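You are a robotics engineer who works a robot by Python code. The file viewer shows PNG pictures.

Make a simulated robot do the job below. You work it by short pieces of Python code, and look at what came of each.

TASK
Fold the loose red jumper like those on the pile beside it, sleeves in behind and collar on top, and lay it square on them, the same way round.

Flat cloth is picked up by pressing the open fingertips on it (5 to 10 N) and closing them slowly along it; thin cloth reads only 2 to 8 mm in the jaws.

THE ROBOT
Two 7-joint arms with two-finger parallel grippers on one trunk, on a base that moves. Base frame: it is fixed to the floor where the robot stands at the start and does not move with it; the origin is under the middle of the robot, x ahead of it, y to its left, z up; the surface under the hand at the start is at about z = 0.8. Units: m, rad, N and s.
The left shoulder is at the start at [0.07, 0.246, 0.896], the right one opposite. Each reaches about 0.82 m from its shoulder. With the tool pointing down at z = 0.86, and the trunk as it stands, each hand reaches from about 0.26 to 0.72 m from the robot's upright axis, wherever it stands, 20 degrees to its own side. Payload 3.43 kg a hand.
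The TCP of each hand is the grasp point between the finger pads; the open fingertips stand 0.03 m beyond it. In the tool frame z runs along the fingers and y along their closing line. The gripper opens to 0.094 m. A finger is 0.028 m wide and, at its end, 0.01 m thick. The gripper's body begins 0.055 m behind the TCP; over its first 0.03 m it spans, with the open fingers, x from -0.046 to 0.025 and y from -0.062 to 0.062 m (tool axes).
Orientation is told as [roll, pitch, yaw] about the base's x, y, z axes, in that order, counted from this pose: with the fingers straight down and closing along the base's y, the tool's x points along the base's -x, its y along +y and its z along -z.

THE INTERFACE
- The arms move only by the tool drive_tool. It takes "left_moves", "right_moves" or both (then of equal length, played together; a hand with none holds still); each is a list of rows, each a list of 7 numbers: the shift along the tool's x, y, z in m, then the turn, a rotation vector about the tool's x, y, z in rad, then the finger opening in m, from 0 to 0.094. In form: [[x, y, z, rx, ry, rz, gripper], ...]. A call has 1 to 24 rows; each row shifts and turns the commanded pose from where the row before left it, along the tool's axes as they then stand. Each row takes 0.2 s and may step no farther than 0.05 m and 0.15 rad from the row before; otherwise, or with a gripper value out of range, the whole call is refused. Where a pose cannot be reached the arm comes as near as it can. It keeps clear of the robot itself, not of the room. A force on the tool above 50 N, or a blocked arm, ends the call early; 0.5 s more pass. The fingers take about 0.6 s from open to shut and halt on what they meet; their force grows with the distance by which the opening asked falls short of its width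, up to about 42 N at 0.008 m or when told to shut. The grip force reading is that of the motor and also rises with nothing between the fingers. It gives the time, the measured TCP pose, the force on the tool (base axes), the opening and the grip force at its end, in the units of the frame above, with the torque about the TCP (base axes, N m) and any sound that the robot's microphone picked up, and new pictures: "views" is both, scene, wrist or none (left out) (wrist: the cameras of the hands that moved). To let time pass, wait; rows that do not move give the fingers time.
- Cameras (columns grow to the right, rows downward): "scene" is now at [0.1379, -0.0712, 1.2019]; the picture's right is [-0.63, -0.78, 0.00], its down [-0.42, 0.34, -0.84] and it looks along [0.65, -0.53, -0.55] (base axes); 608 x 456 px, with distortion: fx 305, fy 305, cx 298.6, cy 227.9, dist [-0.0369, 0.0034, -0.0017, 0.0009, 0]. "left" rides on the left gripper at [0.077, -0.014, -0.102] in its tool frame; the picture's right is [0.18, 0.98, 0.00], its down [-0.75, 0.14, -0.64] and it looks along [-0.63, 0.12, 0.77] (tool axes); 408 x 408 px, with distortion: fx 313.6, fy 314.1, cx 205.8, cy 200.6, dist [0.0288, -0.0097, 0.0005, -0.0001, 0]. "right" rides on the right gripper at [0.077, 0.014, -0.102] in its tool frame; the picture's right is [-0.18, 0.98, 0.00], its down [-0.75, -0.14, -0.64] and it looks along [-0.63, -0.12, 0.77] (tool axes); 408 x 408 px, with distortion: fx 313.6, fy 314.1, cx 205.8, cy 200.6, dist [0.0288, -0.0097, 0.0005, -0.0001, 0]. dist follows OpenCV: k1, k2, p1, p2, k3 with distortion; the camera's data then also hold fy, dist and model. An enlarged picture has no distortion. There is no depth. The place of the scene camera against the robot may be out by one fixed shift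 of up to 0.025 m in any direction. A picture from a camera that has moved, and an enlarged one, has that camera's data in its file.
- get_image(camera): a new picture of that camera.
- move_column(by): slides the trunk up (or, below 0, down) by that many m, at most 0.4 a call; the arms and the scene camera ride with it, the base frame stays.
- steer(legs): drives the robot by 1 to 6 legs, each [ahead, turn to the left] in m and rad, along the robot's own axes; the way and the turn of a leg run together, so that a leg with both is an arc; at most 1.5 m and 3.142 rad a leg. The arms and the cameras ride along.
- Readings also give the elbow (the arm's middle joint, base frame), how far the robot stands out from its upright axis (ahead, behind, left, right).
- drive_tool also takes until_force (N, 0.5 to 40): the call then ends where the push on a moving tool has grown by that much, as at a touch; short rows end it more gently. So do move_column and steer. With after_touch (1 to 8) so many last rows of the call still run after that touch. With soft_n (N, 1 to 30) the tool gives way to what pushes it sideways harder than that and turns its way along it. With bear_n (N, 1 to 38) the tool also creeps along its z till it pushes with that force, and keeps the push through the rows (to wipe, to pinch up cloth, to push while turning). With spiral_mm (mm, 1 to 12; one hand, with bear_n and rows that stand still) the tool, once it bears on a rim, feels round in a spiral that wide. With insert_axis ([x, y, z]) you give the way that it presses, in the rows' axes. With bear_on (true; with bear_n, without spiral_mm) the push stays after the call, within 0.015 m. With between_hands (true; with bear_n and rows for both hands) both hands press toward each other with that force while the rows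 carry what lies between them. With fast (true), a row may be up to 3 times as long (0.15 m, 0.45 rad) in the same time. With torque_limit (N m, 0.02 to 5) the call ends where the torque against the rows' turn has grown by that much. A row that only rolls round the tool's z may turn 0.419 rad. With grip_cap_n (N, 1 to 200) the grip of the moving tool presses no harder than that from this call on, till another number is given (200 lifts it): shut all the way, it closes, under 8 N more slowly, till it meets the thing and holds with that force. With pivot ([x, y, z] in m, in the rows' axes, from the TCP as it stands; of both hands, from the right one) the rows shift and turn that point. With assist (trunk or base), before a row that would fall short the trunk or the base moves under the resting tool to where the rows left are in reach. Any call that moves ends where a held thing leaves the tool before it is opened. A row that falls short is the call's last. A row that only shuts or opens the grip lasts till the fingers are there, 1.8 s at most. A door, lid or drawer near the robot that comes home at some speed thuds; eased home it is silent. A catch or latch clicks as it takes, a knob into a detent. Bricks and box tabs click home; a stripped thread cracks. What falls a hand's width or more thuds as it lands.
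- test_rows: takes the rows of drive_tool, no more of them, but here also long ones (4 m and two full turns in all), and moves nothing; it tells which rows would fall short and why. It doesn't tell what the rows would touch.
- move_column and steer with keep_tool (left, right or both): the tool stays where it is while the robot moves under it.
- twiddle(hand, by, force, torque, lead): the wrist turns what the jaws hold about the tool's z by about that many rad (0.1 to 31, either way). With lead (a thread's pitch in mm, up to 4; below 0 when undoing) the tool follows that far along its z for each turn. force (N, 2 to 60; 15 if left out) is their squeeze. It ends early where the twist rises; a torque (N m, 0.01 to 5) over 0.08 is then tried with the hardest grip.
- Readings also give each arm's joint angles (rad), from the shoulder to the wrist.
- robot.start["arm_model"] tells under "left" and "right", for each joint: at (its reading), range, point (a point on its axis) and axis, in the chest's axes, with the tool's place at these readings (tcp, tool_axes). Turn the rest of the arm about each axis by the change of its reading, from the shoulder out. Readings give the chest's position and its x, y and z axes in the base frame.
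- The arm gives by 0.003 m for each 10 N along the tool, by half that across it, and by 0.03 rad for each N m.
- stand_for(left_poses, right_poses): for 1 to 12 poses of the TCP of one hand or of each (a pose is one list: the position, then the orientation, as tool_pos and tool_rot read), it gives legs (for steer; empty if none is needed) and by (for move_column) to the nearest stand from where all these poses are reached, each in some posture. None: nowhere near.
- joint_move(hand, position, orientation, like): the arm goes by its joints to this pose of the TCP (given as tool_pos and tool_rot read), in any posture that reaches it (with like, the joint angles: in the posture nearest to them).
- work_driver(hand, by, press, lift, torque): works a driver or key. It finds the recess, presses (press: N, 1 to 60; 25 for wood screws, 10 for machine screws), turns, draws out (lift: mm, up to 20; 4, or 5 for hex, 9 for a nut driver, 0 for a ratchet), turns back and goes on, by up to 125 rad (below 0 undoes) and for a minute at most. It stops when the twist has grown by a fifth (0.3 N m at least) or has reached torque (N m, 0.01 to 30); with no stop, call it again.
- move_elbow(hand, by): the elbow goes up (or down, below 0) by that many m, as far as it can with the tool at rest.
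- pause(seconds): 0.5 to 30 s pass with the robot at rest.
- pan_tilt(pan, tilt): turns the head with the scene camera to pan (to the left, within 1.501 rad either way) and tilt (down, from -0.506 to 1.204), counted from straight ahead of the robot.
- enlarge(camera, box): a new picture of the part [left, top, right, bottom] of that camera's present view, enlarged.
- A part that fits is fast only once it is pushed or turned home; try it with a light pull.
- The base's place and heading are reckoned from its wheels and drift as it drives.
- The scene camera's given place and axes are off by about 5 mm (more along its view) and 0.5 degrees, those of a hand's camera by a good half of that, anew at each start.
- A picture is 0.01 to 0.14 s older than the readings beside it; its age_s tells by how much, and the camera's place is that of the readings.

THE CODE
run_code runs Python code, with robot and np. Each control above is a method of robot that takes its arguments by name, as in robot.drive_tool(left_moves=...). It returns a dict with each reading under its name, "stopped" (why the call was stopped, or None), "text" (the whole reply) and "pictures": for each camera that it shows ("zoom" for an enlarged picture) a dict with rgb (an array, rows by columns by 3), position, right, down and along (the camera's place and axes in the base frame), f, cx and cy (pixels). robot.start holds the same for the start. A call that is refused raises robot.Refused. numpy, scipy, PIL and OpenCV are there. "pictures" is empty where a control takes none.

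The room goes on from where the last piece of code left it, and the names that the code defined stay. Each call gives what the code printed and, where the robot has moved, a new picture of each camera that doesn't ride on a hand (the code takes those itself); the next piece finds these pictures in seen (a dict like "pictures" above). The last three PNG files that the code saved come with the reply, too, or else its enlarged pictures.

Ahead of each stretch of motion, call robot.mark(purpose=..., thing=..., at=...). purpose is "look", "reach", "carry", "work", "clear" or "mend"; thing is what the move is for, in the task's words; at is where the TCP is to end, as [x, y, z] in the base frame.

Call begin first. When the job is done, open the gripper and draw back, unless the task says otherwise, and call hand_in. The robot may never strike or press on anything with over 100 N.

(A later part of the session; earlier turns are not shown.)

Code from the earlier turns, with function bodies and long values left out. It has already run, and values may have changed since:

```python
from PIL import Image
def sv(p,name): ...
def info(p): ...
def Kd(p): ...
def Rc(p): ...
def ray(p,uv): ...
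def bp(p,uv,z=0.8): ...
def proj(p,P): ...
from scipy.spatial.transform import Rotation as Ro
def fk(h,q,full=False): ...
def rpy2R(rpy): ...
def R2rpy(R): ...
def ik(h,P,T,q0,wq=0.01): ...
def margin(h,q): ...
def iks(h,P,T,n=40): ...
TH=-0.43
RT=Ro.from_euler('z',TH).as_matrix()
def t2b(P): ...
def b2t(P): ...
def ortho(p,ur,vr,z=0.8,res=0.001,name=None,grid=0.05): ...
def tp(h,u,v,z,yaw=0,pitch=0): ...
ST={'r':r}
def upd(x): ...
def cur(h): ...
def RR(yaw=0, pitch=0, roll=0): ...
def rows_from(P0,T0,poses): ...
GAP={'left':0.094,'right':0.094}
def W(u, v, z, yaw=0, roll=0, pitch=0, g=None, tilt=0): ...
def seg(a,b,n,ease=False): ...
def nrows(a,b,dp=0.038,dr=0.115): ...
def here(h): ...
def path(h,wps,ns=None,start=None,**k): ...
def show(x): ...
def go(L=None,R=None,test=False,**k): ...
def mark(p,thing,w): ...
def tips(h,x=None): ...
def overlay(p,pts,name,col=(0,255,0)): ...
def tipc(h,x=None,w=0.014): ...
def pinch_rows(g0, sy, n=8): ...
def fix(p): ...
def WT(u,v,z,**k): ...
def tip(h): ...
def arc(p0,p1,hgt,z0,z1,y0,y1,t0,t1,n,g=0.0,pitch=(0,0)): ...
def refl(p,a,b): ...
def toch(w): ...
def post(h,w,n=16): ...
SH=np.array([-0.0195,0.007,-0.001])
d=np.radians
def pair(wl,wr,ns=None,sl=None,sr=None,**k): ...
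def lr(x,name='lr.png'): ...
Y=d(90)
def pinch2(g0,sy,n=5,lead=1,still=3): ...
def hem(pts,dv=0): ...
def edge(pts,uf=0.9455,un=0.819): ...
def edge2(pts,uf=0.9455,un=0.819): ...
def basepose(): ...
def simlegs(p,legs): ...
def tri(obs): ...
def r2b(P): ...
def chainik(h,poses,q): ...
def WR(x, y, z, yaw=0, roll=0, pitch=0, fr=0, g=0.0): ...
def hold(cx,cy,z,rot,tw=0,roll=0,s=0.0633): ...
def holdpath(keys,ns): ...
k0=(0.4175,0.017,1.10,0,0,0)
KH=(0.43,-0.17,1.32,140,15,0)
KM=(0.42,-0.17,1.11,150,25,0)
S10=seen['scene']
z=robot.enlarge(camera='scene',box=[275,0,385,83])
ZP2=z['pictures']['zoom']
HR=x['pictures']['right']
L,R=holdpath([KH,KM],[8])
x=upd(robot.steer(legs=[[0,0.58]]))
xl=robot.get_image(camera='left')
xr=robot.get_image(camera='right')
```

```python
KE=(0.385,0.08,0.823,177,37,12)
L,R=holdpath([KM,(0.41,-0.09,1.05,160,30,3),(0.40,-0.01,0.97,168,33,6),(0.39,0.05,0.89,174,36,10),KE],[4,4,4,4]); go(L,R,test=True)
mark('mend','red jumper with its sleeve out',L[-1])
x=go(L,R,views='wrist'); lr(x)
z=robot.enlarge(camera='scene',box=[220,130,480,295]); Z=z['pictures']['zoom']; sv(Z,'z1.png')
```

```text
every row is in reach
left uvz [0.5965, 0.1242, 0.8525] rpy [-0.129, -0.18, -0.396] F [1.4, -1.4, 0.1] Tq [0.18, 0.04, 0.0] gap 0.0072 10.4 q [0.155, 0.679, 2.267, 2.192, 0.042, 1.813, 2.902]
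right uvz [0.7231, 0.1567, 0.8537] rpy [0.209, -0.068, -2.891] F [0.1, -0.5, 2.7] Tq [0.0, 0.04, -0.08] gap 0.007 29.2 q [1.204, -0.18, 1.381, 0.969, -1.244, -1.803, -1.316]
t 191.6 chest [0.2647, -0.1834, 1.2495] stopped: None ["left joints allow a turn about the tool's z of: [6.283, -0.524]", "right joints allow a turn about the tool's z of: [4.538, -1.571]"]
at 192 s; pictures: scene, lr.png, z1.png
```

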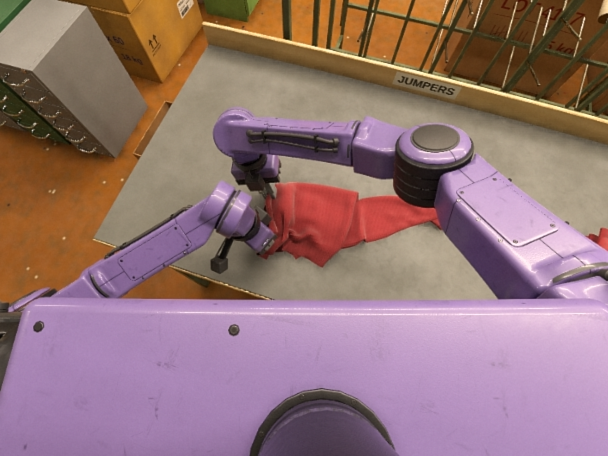

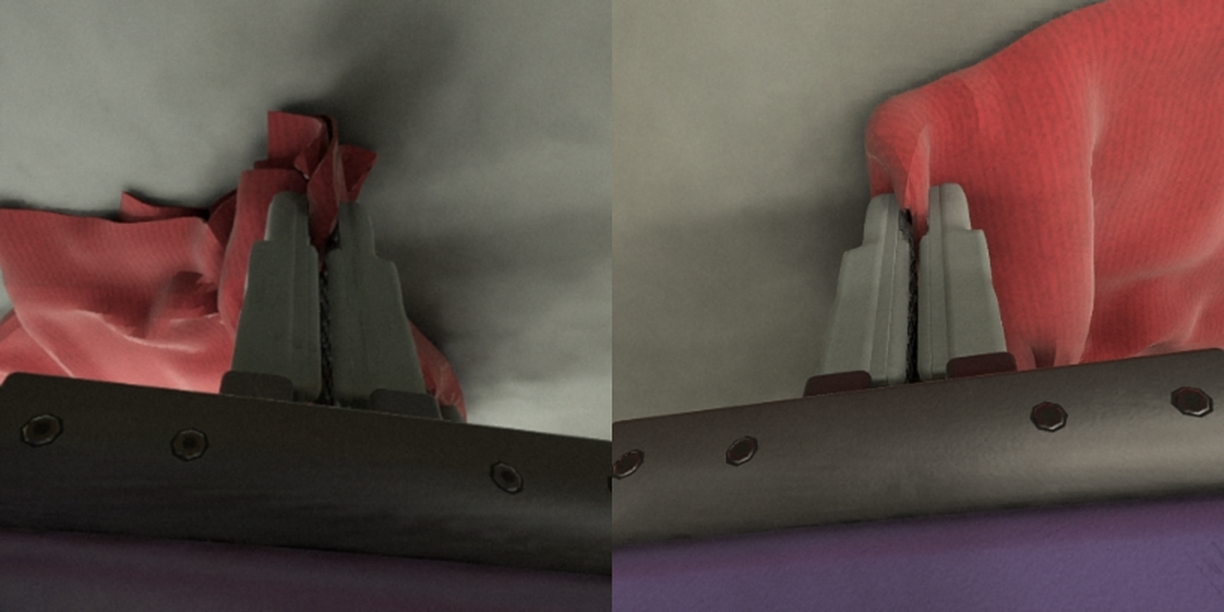

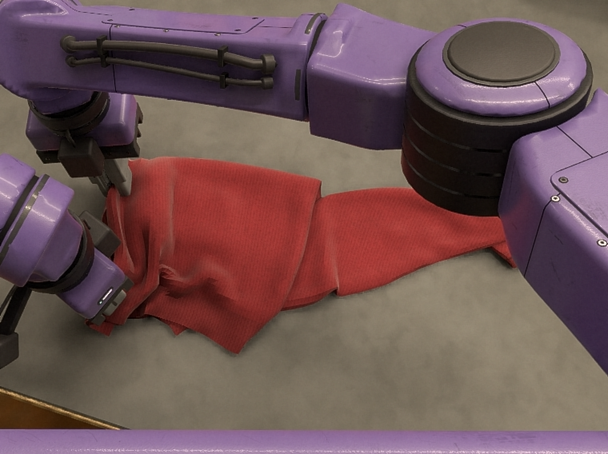

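```python
RT0=RT.copy(); TH0=TH
def setframe():
    global RT,TH,OR
    P,h=r2b([0,0,0]); TH=h; RT=Ro.from_euler('z',h).as_matrix(); OR=P
def t2b(P): return np.array(P,float)@RT.T+OR
def b2t(P): return (np.array(P,float)-OR)@RT
def b2t0(P): return np.array(P,float)@RT0
def fix(p):
    q=dict(p); h=r2b([0,0,0])[1]
    q['position']=np.array(p['position'])+Ro.from_euler('z',h+0.009).as_matrix()@SH; return q
def basepose():
    x=ST['r']; c=b2t0(x['chest position']); a=b2t0(x['chest axes'][0]); return np.array([c[0],c[1],np.arctan2(a[1],a[0])])
setframe()
ortho(fix(Z),(0.2,0.62),(-0.45,0.2),z=0.81,res=0.0007,name='o1.png'); print(tip('left'),tip('right'))
for k in ((0.385,0.11,0.83,177,37,8),(0.39,0.12,0.83,175,30,5),(0.40,0.12,0.83,175,25,0)):
    go(*holdpath([KE,k],[3]),test=True)
```

```text
[0.3219411  0.08359772 0.82322993] [0.44855189 0.07755748 0.82442066]
every row is in reach
every row is in reach
every row is in reach
at 192 s; pictures: scene, o1.png
```

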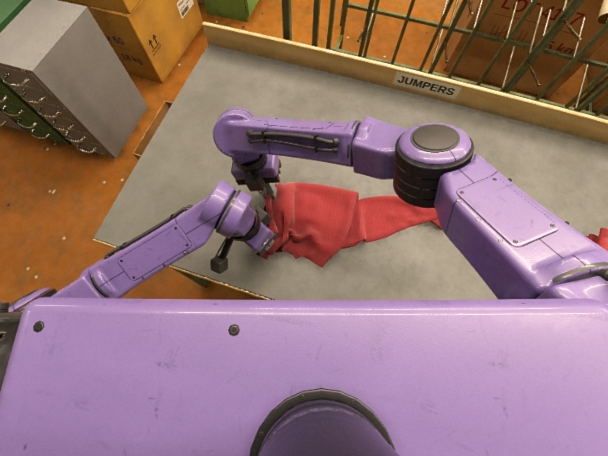

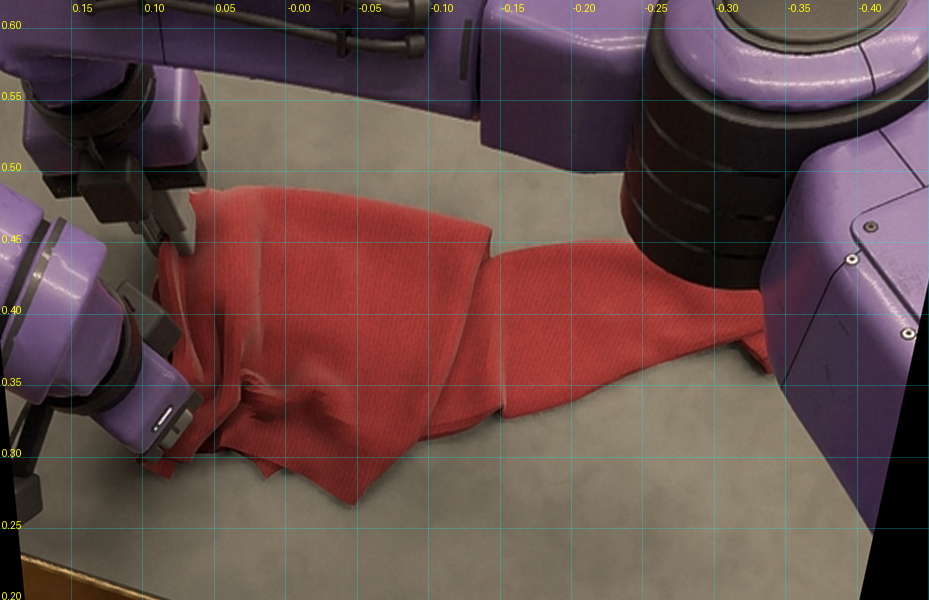

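```python
K2=(0.385,0.145,0.828,176,28,3)
L,R=holdpath([KE,(0.385,0.105,0.833,177,33,8),K2],[2,4]); go(L,R,test=True)
mark('mend','red jumper with its sleeve out',L[-1])
x=go(L,R,views='wrist'); lr(x)
z=robot.enlarge(camera='scene',box=[200,130,460,295]); Z=z['pictures']['zoom']
ortho(fix(Z),(0.2,0.62),(-0.4,0.25),z=0.81,res=0.0007,name='o1.png');
```

```text
every row is in reach
left uvz [0.32, 0.1513, 0.8578] rpy [-0.009, -0.087, -0.559] F [0.5, -2.3, -1.0] Tq [0.3, 0.03, -0.01] gap 0.007 9.5 q [0.152, 0.815, 2.293, 2.257, -0.023, 1.925, 2.998]
right uvz [0.4506, 0.1413, 0.857] rpy [0.054, -0.072, 3.067] F [0.0, -1.1, 2.0] Tq [-0.05, 0.04, -0.04] gap 0.007 29.2 q [1.169, -0.29, 1.44, 0.827, -1.304, -1.653, -1.403]
t 193.4 chest [0.2649, -0.1832, 1.25] stopped: None ["left joints allow a turn about the tool's z of: [6.283, -0.349]", "right joints allow a turn about the tool's z of: [4.538, -1.571]"]
at 194 s; pictures: scene, lr.png, o1.png
```

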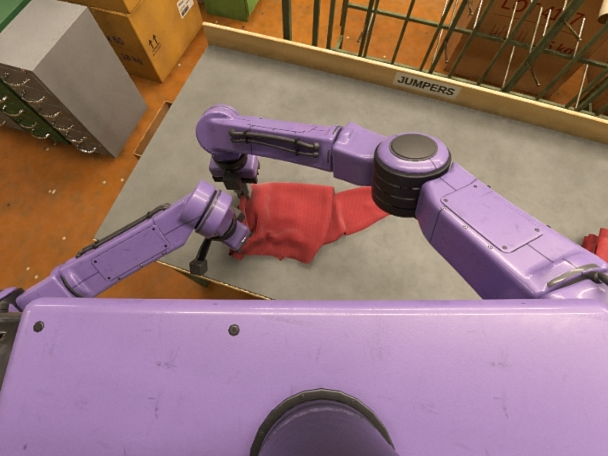

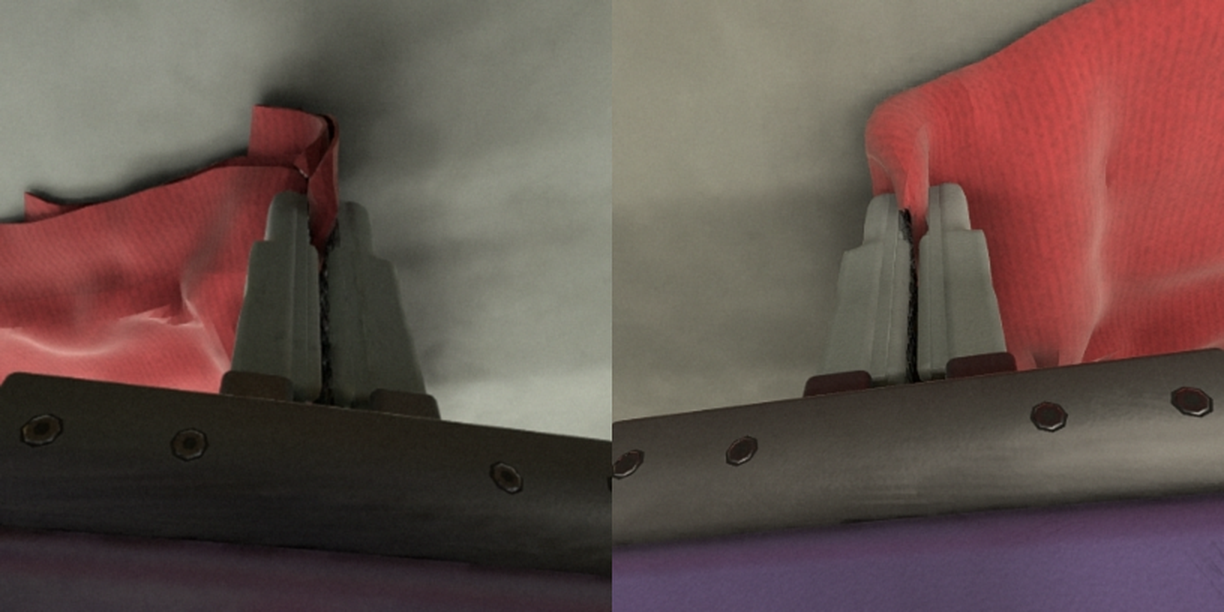

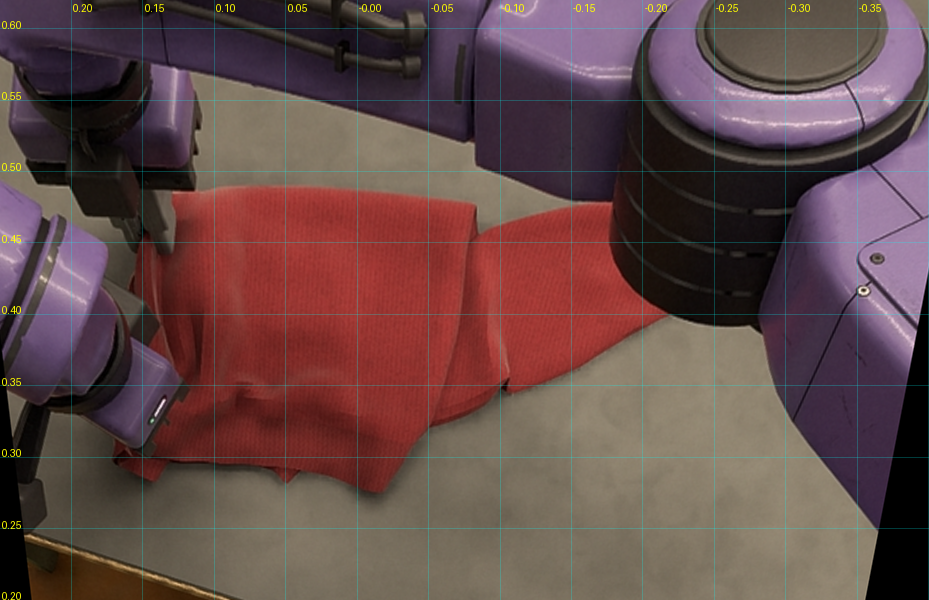

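```python
a,b=hold(0.385,0.146,0.82,176,28,6)
def opened(w,g,s,up=0): return (w[0]+w[1]@np.array([0,s*(g-0.007)/2,0])+[0,0,up],w[1],g)
wl=[a,opened(a,0.034,1),opened(a,0.04,1,0.05),WT(0.30,0.19,0.885,yaw=d(270),roll=d(-5),g=0.034)]
wr=[b,opened(b,0.034,-1),opened(b,0.04,-1,0.05),WT(0.30,-0.08,0.885,yaw=d(90),roll=d(5),g=0.034)]
L,R=pair(wl,wr,ns=[1,3,3,13]); go(L,R,test=True)
mark('mend','hem of the red jumper',wr[-1])
x=go(L,R,views='wrist'); lr(x)
z=robot.enlarge(camera='scene',box=[200,130,460,295]); Z=z['pictures']['zoom']; sv(Z,'z1.png')
ortho(fix(Z),(0.2,0.62),(-0.4,0.25),z=0.81,res=0.0007,name='o1.png');
```

```text
right hand would fall short: row 2, 3, 4 (row 2: the arm would meet the robot's body; short by 0.003 m and 0.0 rad; another posture of the arm reaches the last pose; with assist the robot looks for a place from which the rows are in reach)
left uvz [0.3224, 0.1574, 0.8495] rpy [-0.059, -0.108, -0.556] F [-1.1, -1.6, -0.6] Tq [0.2, -0.14, 0.04] gap 0.0112 0.1 q [0.087, 0.831, 2.363, 2.239, 0.063, 1.822, 2.99]
right uvz [0.4501, 0.146, 0.8507] rpy [0.094, -0.068, 3.076] F [1.4, -0.7, 2.9] Tq [0.06, 0.11, -0.02] gap 0.0115 2.3 q [1.154, -0.365, 1.424, 0.712, -1.3, -1.677, -1.436]
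t 194.7 chest [0.2647, -0.1828, 1.25] stopped: None ["right hand out of reach, approached as far as the arm can: row 2 (row 2: the arm would meet the robot's body; short by 0.003 m and 0.0 rad)", "left joints allow a turn about the tool's z of: [6.283, -0.175]", "right joints allow a turn about the tool's z of: [0.0, -0.175]"]
at 195 s; pictures: scene, lr.png, z1.png, o1.png
```

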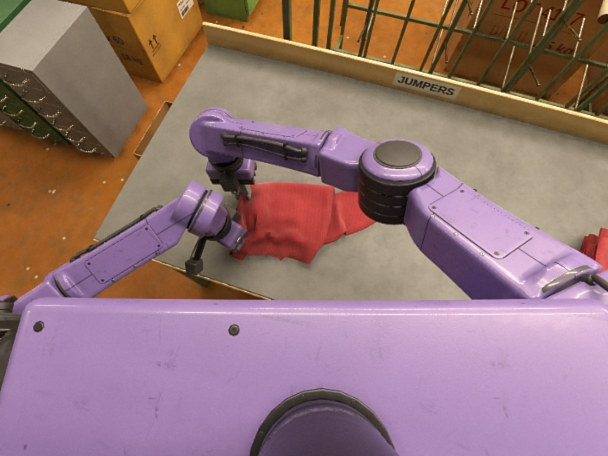

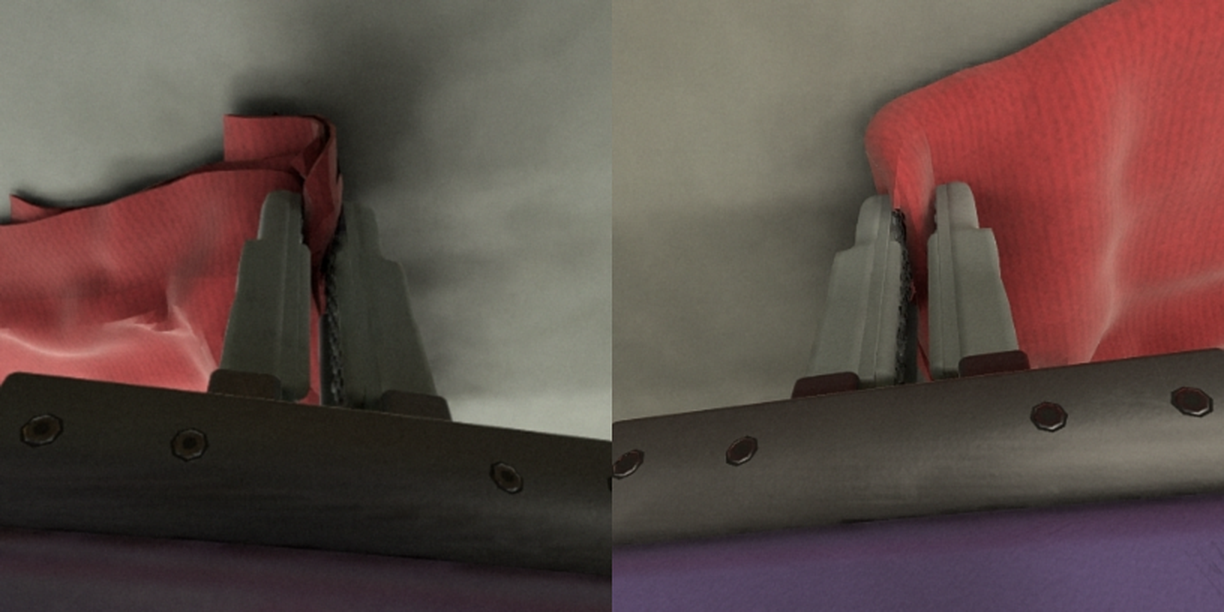

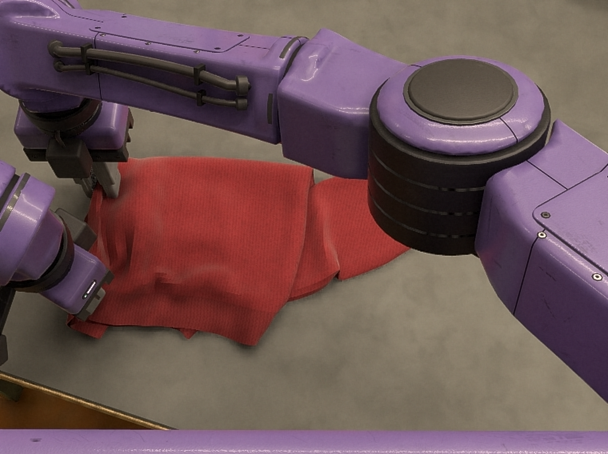

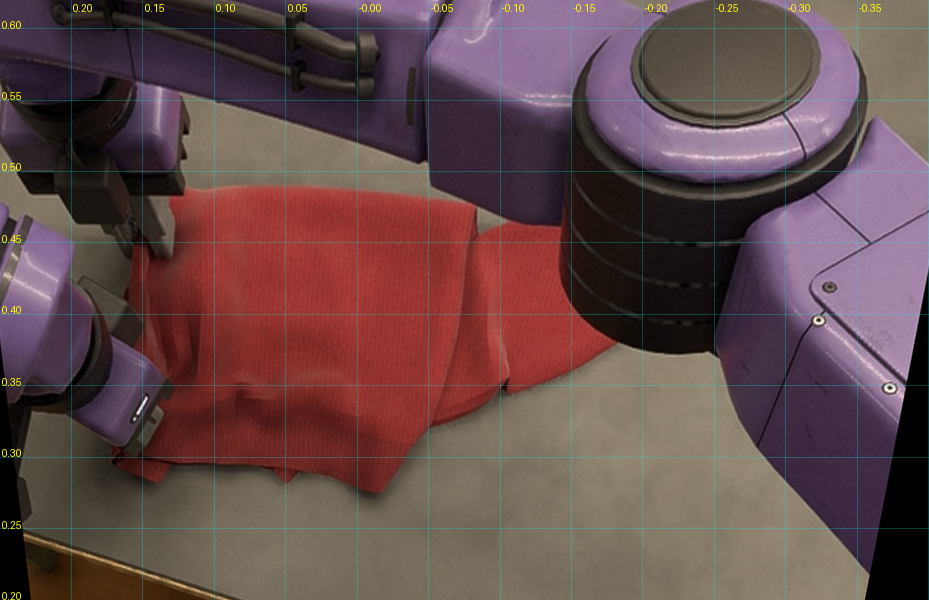

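```python
def ok(L=None,R=None):
    a={}
    n=max(len(L or []),len(R or []))
    if L and R: L=L+[L[-1]]*(n-len(L)); R=R+[R[-1]]*(n-len(R))
    idx=list(range(n)) if n<=24 else sorted(set(np.linspace(0,n-1,24).round().astype(int)))
    for h,p in (('left',L),('right',R)):
        if p: a[h+'_moves']=rows_from(*cur(h),[p[i] for i in idx])
    t=robot.test_rows(**a)['text']; print(t[:420]); return t.startswith('every row is in reach')
def lean(w,pitch=0,roll=0,dp=(0,0,0),g=None):
    P,T,g0=w; tp_=P+0.03*T[:,2]+RT@np.array(dp,float)
    T2=RT@Ro.from_euler('y',d(pitch)).as_matrix()@Ro.from_euler('x',d(roll)).as_matrix()@RT.T@T
    return (tp_-0.03*T2[:,2],T2,g0 if g is None else g)
GAP['left']=GAP['right']=0.0115
a=here('left'); b=here('right')
wl=[lean(a,-9,g=0.012),lean(a,-10,dp=(0.004,0.007,0.002),g=0.03),lean(a,-10,dp=(0,0.015,0.055),g=0.034),WT(0.30,0.20,0.885,yaw=d(270),roll=d(-3),g=0.034)]
wr=[lean(b,0,3,g=0.012),lean(b,0,6,dp=(0,0.007,0.003),g=0.03),lean(b,0,6,dp=(0,0.007,0.055),g=0.034),WT(0.31,-0.07,0.885,yaw=d(90),roll=d(3),g=0.034)]
L,R=pair(wl,wr,ns=[2,2,3,14])
if ok(L,R):
    mark('mend','hem of the red jumper',wr[-1])
    x=go(L,R,views='wrist'); lr(x)
    z=robot.enlarge(camera='scene',box=[200,130,460,295]); Z=z['pictures']['zoom']; sv(Z,'z1.png')
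    ortho(fix(Z),(0.2,0.62),(-0.4,0.25),z=0.81,res=0.0007,name='o1.png');
```

```text
every row is in reach
left uvz [0.3003, 0.2018, 0.9148] rpy [0.0, -0.052, -1.577] F [0.2, -1.7, -0.3] Tq [0.24, 0.02, -0.01] gap 0.0344 0.1 q [0.459, 1.192, 2.128, 2.436, 0.431, 1.773, 2.164]
right uvz [0.3094, -0.0721, 0.9153] rpy [-0.002, -0.054, 1.566] F [0.2, 0.0, -0.3] Tq [0.04, 0.03, 0.01] gap 0.0346 0.0 q [1.428, 0.665, 1.21, 2.257, -1.532, -1.484, 0.531]
t 199.3 chest [0.2649, -0.1836, 1.2493] stopped: None ["left joints allow a turn about the tool's z of: [5.411, -1.047]", "right joints allow a turn about the tool's z of: [2.443, -3.491]"]
at 199 s; pictures: scene, lr.png, z1.png, o1.png
```

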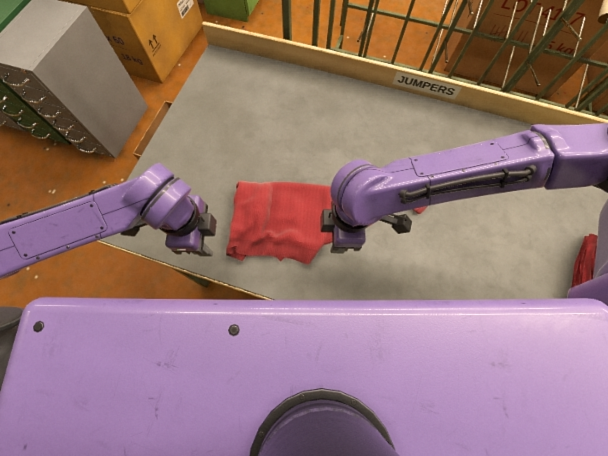

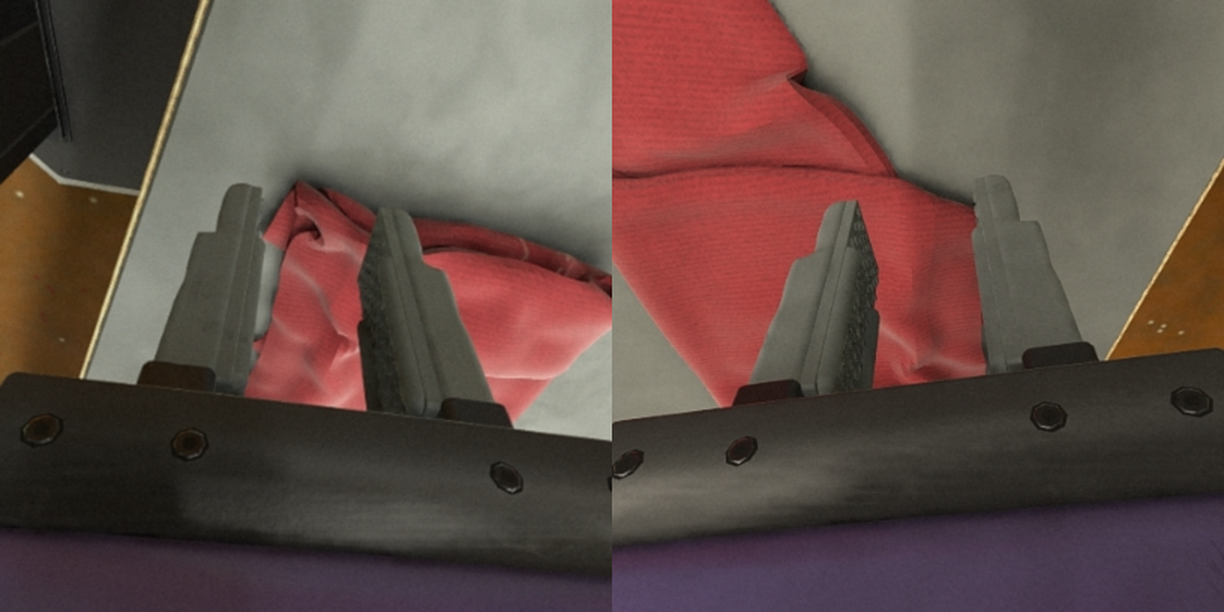

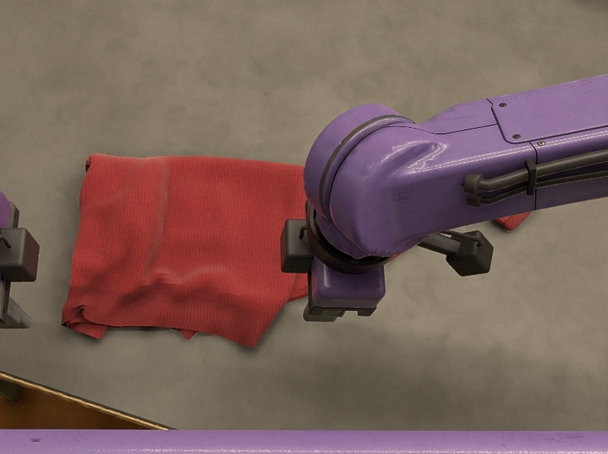

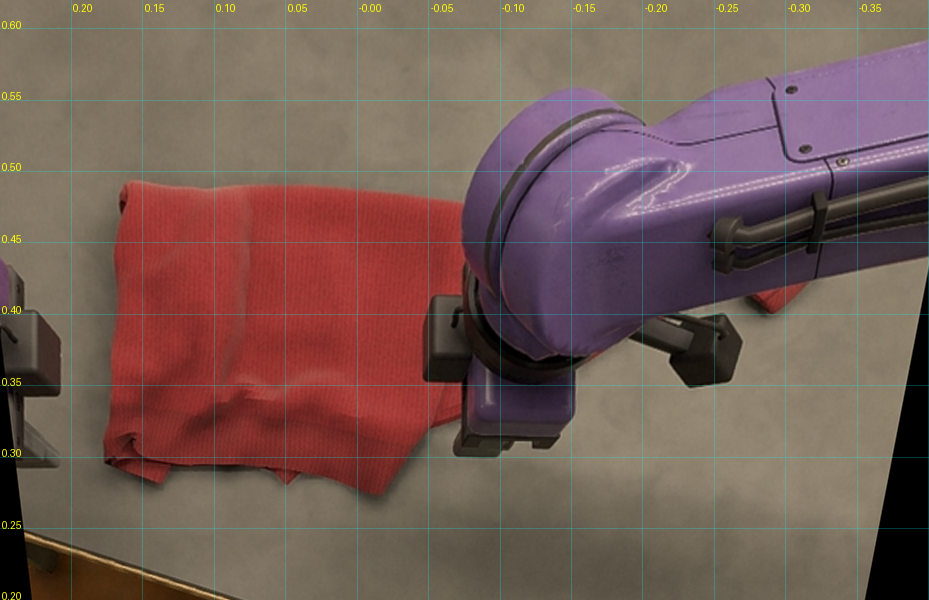

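```python
z=robot.enlarge(camera='scene',box=[218,215,298,275]); sv(z['pictures']['zoom'],'z1.png')
z=robot.enlarge(camera='scene',box=[262,215,342,275]); sv(z['pictures']['zoom'],'z2.png')
z=robot.enlarge(camera='left',box=[150,100,290,240]); sv(z['pictures']['zoom'],'z3.png')
```

```text
at 199 s; pictures: z1.png, z2.png, z3.png
```

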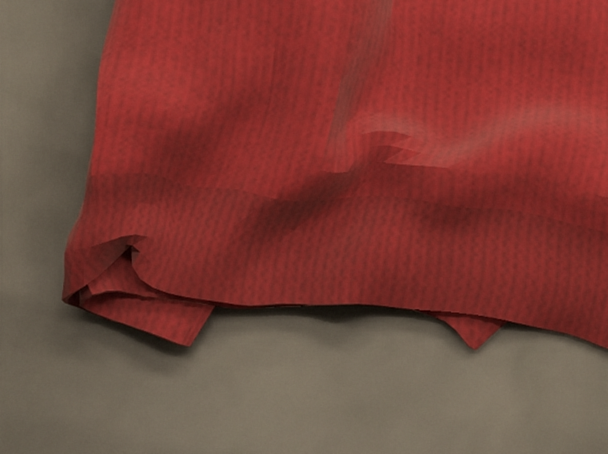

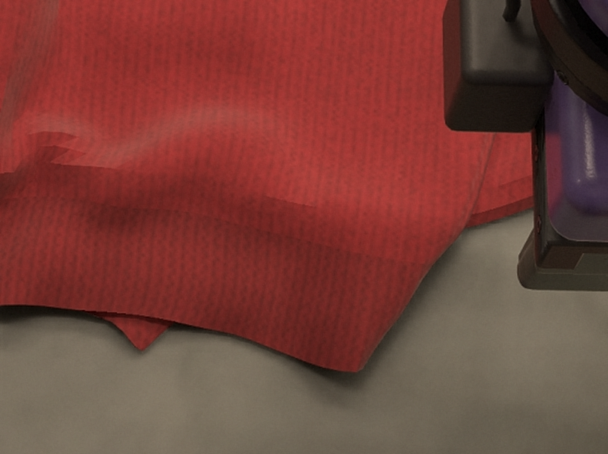

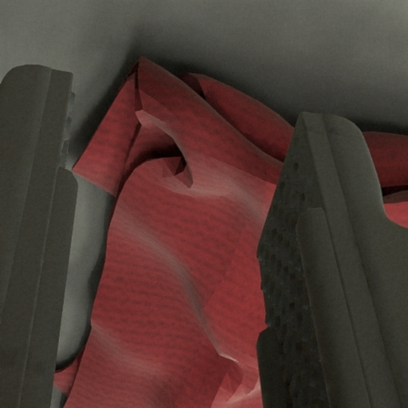

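```python
Za=robot.enlarge(camera='scene',box=[218,215,298,275])['pictures']['zoom']; Zb=robot.enlarge(camera='left',box=[150,100,290,240])['pictures']['zoom']
for a_,b_ in (((189,346),(74,172)),((64,300),(141,58)),((130,245),(185,160)),((473,348),(55,372)),((385,150),(228,358))):
    print(tri([(fix(Za),a_),(Zb,b_)]))
ortho(x['pictures']['right'],(0.22,0.44),(-0.14,0.1),z=0.808,res=0.0005,name='o2.png',grid=0.02);
```

```text
(array([0.285, 0.137, 0.805]), [[2.7, -8.4], [-8.7, -4.8]])
(array([0.298, 0.176, 0.809]), [[1.9, -6.0], [-7.0, -4.0]])
(array([0.313, 0.155, 0.819]), [[1.3, -6.3], [-7.0, -3.5]])
(array([0.287, 0.049, 0.8  ]), [[2.6, -12.2], [-10.2, -4.9]])
(array([0.344, 0.079, 0.812]), [[-0.0, 0.5], [0.5, 0.2]])
at 199 s; pictures: o2.png
```

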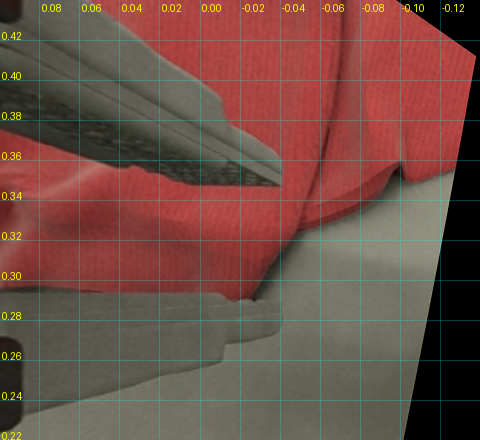

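```python
YL=d(270)
wl=[WT(0.305,0.165,0.84,yaw=YL,roll=d(-2),g=0.034),WT(0.307,0.157,0.8115,yaw=YL,g=0.034)]
wr=[WT(0.292,-0.01,0.84,yaw=Y,roll=d(2),g=0.032),WT(0.290,0.0,0.8035,yaw=Y,pitch=d(-3),g=0.032)]
L,R=pair(wl,wr,ns=[4,3])
if ok(L,R):
    mark('mend','hem of the red jumper',wr[-1])
    x=go(L,R,views='wrist'); lr(x,'lr0.png')
```

```text
every row is in reach
left uvz [0.3076, 0.157, 0.8418] rpy [0.0, -0.002, -1.568] F [0.2, -0.9, 0.9] Tq [0.14, 0.01, 0.02] gap 0.0344 0.1 q [0.475, 0.92, 1.934, 2.217, 0.185, 1.805, 2.213]
right uvz [0.2881, 0.0008, 0.8341] rpy [-0.051, 0.003, 1.57] F [1.4, -0.6, 3.3] Tq [0.01, 0.02, 0.01] gap 0.0317 0.5 q [1.251, 0.297, 1.129, 1.977, -1.71, -1.487, 0.719]
t 201.2 chest [0.265, -0.1831, 1.2494] stopped: None ["left joints allow a turn about the tool's z of: [6.283, -1.396]", "right joints allow a turn about the tool's z of: [2.269, -3.665]"]
at 201 s; pictures: scene, lr0.png
```

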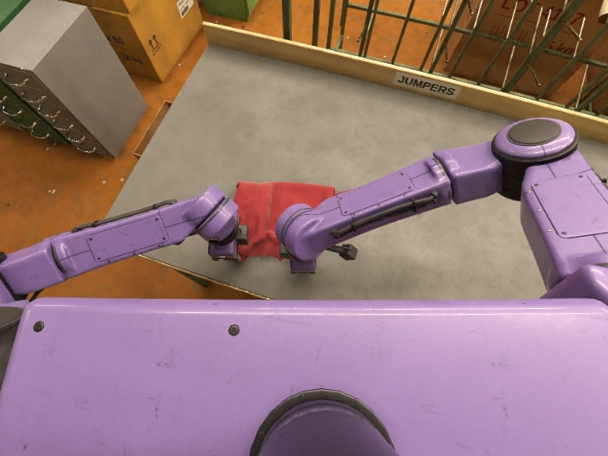

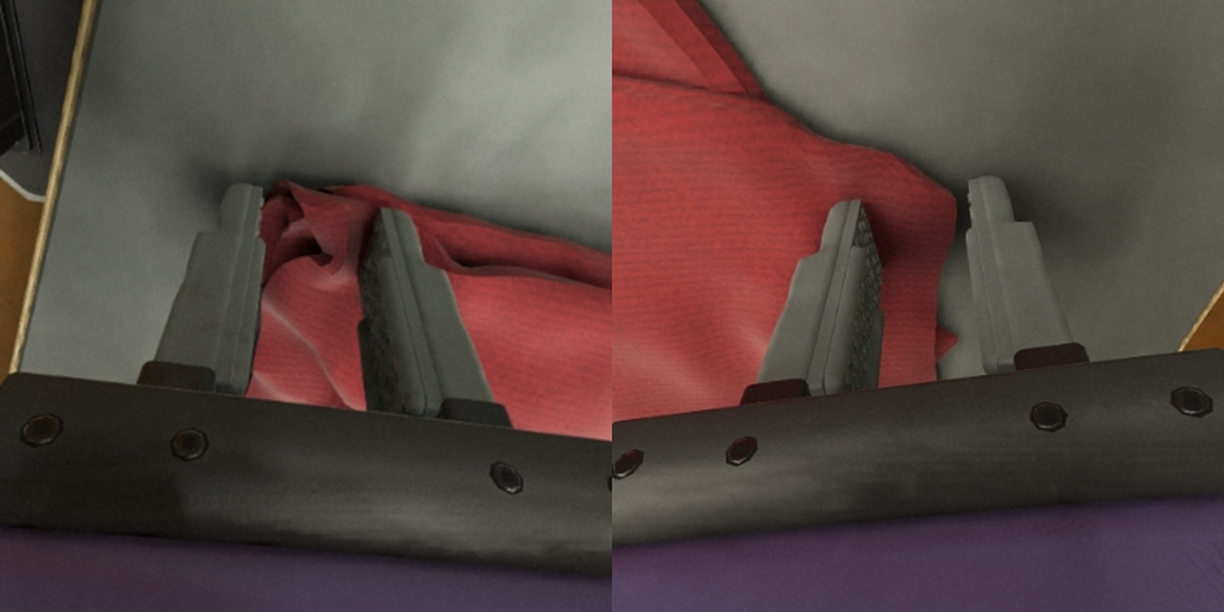

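```python
pr=pinch2(0.032,-1,still=1); pr[0][2]=0.001; pr[3][2]=0.0007
x=upd(robot.drive_tool(left_moves=pinch2(0.034,1,still=1),right_moves=pr)); GAP['left']=GAP['right']=0; show(x)
tl_,tr_=tip('left'),tip('right'); print(tl_,tr_)
wl=[WT(tl_[0]+0.002,tl_[1],0.835,yaw=YL,g=0),WT(tl_[0]+0.012,tl_[1],0.865,yaw=YL,g=0)]
wr=[WT(tr_[0]+0.002,tr_[1],0.83,yaw=Y,g=0),WT(tr_[0]+0.014,tr_[1],0.862,yaw=Y,g=0)]
L,R=pair(wl,wr,ns=[2,2])
if ok(L,R):
    x=go(L,R,views='wrist'); lr(x)
    z=robot.enlarge(camera='scene',box=[200,170,360,290]); Z=z['pictures']['zoom']; sv(Z,'z1.png')
```

```text
left uvz [0.321, 0.1571, 0.8423] rpy [0.002, -0.002, -1.568] F [-0.2, -2.1, -0.2] Tq [0.31, 0.03, -0.01] gap 0.0038 5.5 q [0.497, 0.904, 1.944, 2.18, 0.208, 1.805, 2.189]
right uvz [0.3004, 0.0008, 0.8344] rpy [-0.054, 0.005, 1.573] F [-1.4, 0.3, 7.1] Tq [0.04, 0.03, 0.02] gap 0.0041 4.1 q [1.264, 0.297, 1.134, 1.95, -1.695, -1.471, 0.677]
t 203.1 chest [0.2642, -0.1832, 1.2492] stopped: None ["left joints allow a turn about the tool's z of: [6.283, -1.396]", "right joints allow a turn about the tool's z of: [2.269, -3.665]"]
[0.32106827 0.15707169 0.81230012] [3.02056831e-01 6.89150227e-04 8.04444104e-01]
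every row is in reach
left uvz [0.3339, 0.1573, 0.8942] rpy [0.002, -0.004, -1.568] F [-0.5, -2.0, -0.9] Tq [0.26, -0.07, -0.01] gap 0.0038 4.6 q [0.606, 0.929, 1.983, 2.258, 0.272, 1.939, 2.145]
right uvz [0.318, 0.0001, 0.8894] rpy [0.005, -0.002, 1.572] F [0.3, 0.1, -0.4] Tq [0.0, 0.01, -0.01] gap 0.0029 42.1 q [1.368, 0.347, 1.229, 2.0, -1.475, -1.531, 0.611]
t 204.4 chest [0.265, -0.1834, 1.2487] stopped: None ["left joints allow a turn about the tool's z of: [6.109, -1.571]", "right joints allow a turn about the tool's z of: [2.443, -3.491]"]
at 205 s; pictures: scene, lr.png, z1.png
```

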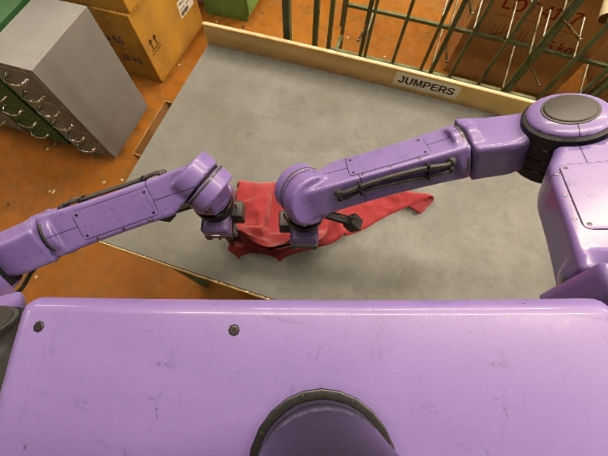

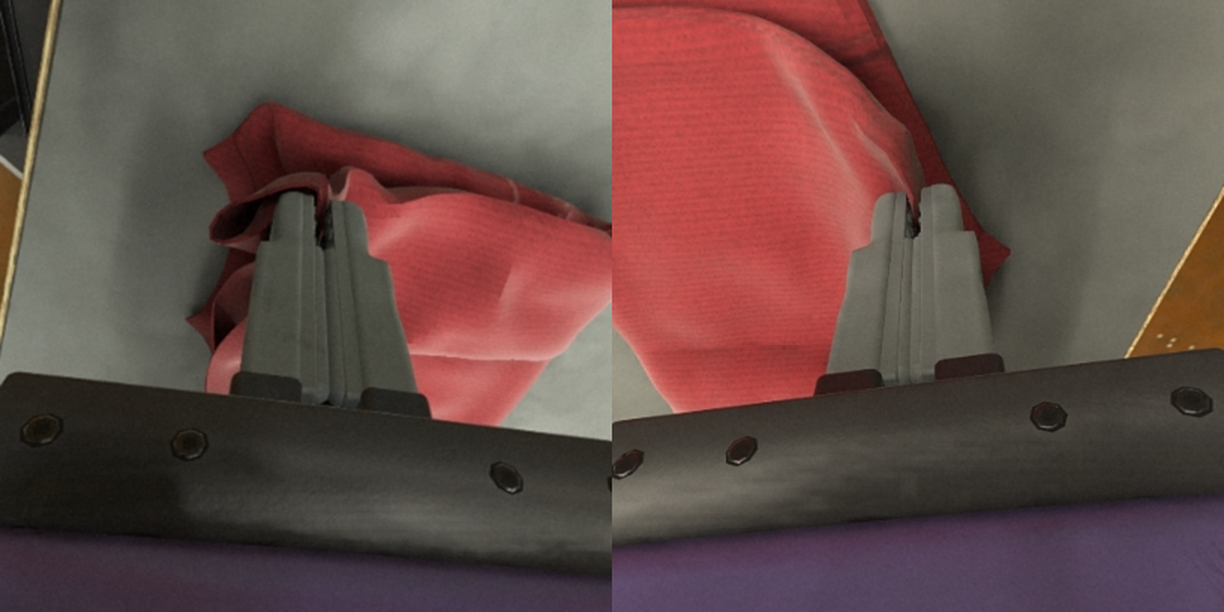

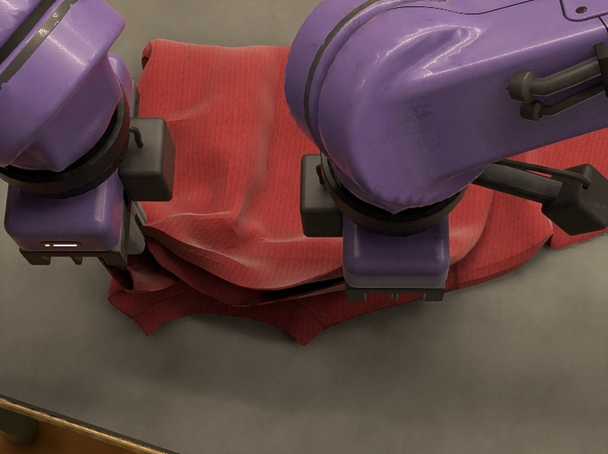

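```python
def hem2(pts):
    return [WT(u,vl,z,yaw=YL,pitch=d(p),g=0) for u,z,vl,vr,du,p in pts],[WT(u+du,vr,z+0.0,yaw=Y,pitch=d(p),g=0) for u,z,vl,vr,du,p in pts]
L,R=pair(*hem2([(0.36,0.905,0.156,-0.005,-0.01,0),(0.40,0.938,0.154,-0.01,-0.007,0),(0.44,0.955,0.152,-0.014,-0.003,0)]),ns=[2,2,2])
mark('mend','hem of the red jumper',WT(0.675,0.14,0.815))
if ok(L,R):
    x=go(L,R)
    x=upd(robot.steer(legs=[[0.10,0]])); print(x['stopped'],basepose(),tip('left'),tip('right'))
    L,R=pair(*hem2([(0.59,0.93,0.148,-0.018,0.008,2),(0.632,0.885,0.145,-0.022,0.014,4),(0.658,0.845,0.143,-0.024,0.018,5),(0.668,0.815,0.142,-0.025,0.02,5)]),ns=[2,2,2,2])
    if ok(L,R):
        x=go(L,R,views='wrist'); lr(x)
        z=robot.enlarge(camera='scene',box=[190,110,450,300]); Z=z['pictures']['zoom']; sv(Z,'z1.png')
        ortho(fix(Z),(0.25,0.76),(-0.4,0.25),z=0.81,res=0.0007,name='o1.png');
```

```text
every row is in reach
left uvz [0.4408, 0.1513, 0.9843] rpy [-0.002, -0.002, -1.577] F [-0.2, -2.0, -0.6] Tq [0.26, -0.03, 0.0] gap 0.0038 4.7 q [0.953, 0.784, 2.03, 1.997, 0.433, 2.155, 1.897]
right uvz [0.4373, -0.0137, 0.9849] rpy [-0.002, -0.002, 1.565] F [0.2, -0.6, 0.3] Tq [0.12, -0.01, 0.01] gap 0.0029 41.8 q [1.532, 0.401, 1.403, 1.782, -1.14, -1.676, 0.33]
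t 206.4 chest [0.2656, -0.1835, 1.2498] stopped: None ["left joints allow a turn about the tool's z of: [5.236, -1.745]", "right joints allow a turn about the tool's z of: [3.491, -3.491]"]
None [ 0.41038117 -0.02764029  0.29872384] [0.53763683 0.15064972 0.95440012] [ 0.53388141 -0.01432102  0.95490019]
every row is in reach
left uvz [0.6703, 0.1421, 0.8445] rpy [-0.093, -0.002, -1.57] F [-0.4, -1.7, -0.9] Tq [0.24, -0.05, -0.03] gap 0.0038 4.8 q [0.963, 0.332, 1.979, 1.031, 0.478, 1.812, 1.623]
right uvz [0.6908, -0.025, 0.8448] rpy [0.089, -0.004, 1.566] F [0.1, -0.2, 1.0] Tq [0.05, 0.02, -0.01] gap 0.0029 42.3 q [1.216, -0.131, 1.464, 0.436, -1.162, -1.55, -0.527]
t 210.5 chest [0.3614, -0.1958, 1.2498] stopped: None ["left joints allow a turn about the tool's z of: [4.887, -1.745]", "right joints allow a turn about the tool's z of: [3.491, -2.443]"]
at 211 s; pictures: scene, lr.png, z1.png, o1.png
```

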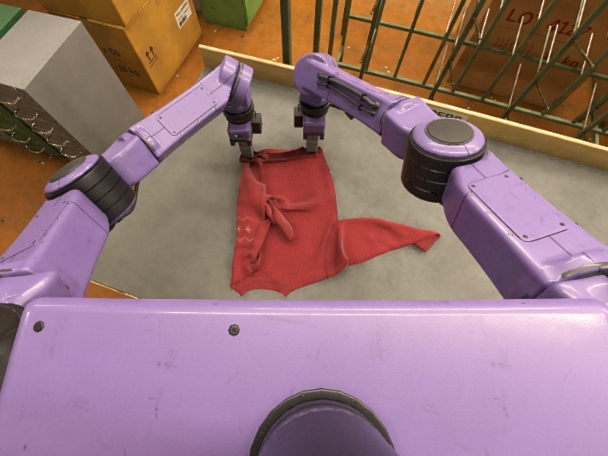

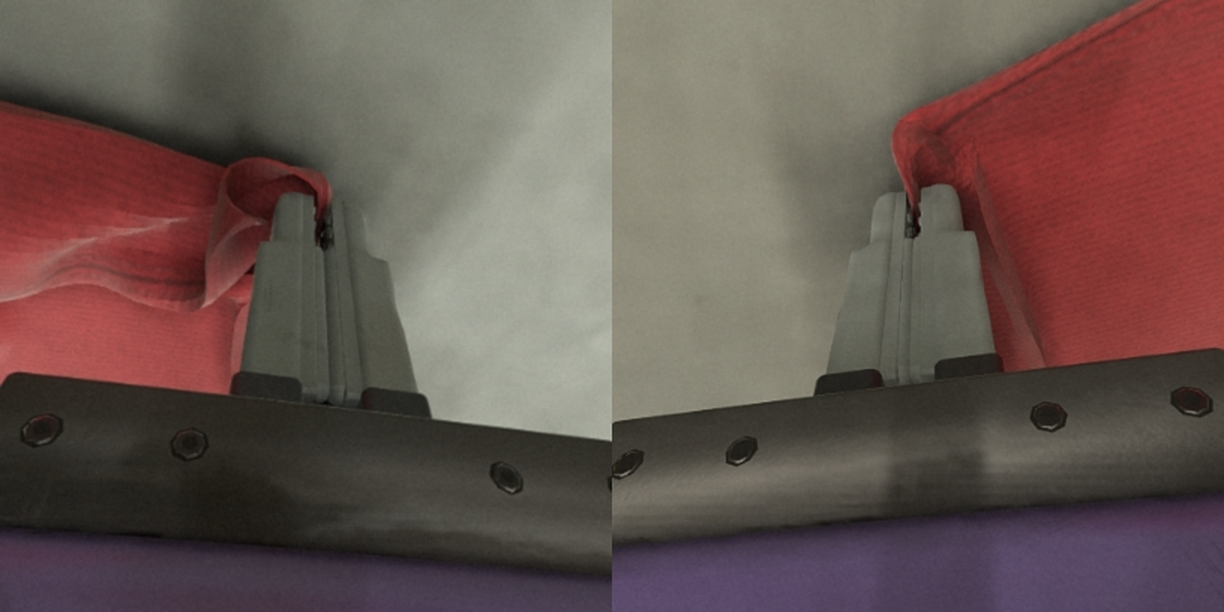

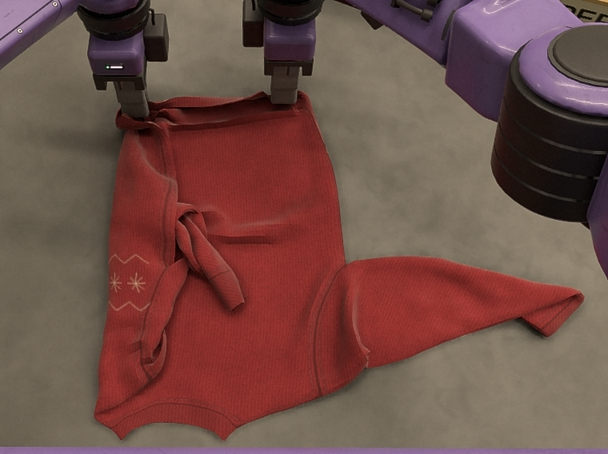

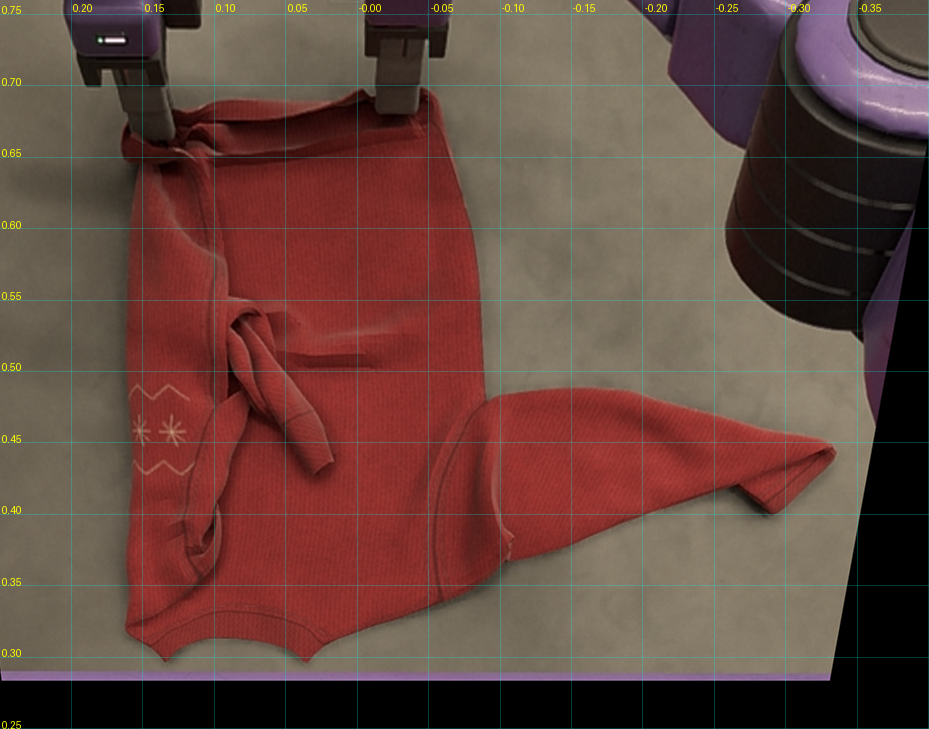

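```python
wl=[WT(0.666,0.142,0.813,yaw=YL,pitch=d(4),g=0.024),WT(0.712,0.142,0.813,yaw=YL,pitch=d(-6),g=0.024),WT(0.712,0.15,0.86,yaw=YL,pitch=d(-6),g=0.034),WT(0.66,0.25,0.89,yaw=d(190),pitch=d(-8),g=0.034)]
wr=[WT(0.686,-0.025,0.813,yaw=Y,pitch=d(4),g=0.024),WT(0.728,-0.025,0.812,yaw=Y,pitch=d(-8),g=0.024),WT(0.725,-0.035,0.86,yaw=Y,pitch=d(-8),g=0.034),WT(0.445,-0.305,0.86,yaw=d(0),g=0.05)]
L,R=pair(wl,wr,ns=[2,4,2,14])
mark('mend','open sleeve of the red jumper',wr[-1])
if ok(L,R):
    x=go(L,R,views='wrist'); HR=x['pictures']['right']; Image.fromarray(HR['rgb']).resize((816,816),Image.LANCZOS).save('r.png')
    z=robot.enlarge(camera='scene',box=[190,110,450,300]); Z=z['pictures']['zoom']
    ortho(fix(Z),(0.25,0.76),(-0.4,0.25),z=0.81,res=0.0007,name='o1.png')
    ortho(HR,(0.36,0.56),(-0.38,-0.16),z=0.806,res=0.0004,name='o2.png',grid=0.02);
```

```text
every row is in reach
left uvz [0.6554, 0.2499, 0.9201] rpy [0.024, 0.143, -2.963] F [1.0, -0.9, -0.8] Tq [0.12, 0.11, 0.02] gap 0.0338 0.1 q [1.068, 0.848, 1.843, 1.585, 0.661, 1.618, 0.419]
right uvz [0.445, -0.3055, 0.8908] rpy [-0.004, -0.002, 0.001] F [-0.1, -0.4, 0.3] Tq [0.09, -0.02, 0.02] gap 0.05 0.0 q [1.492, 1.396, 1.084, 2.232, -1.574, -1.354, 1.304]
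t 215.8 chest [0.3611, -0.1964, 1.249] stopped: None ["left joints allow a turn about the tool's z of: [3.665, -2.967]", "right joints allow a turn about the tool's z of: [1.571, -4.189]"]
at 216 s; pictures: scene, r.png, o1.png, o2.png
```

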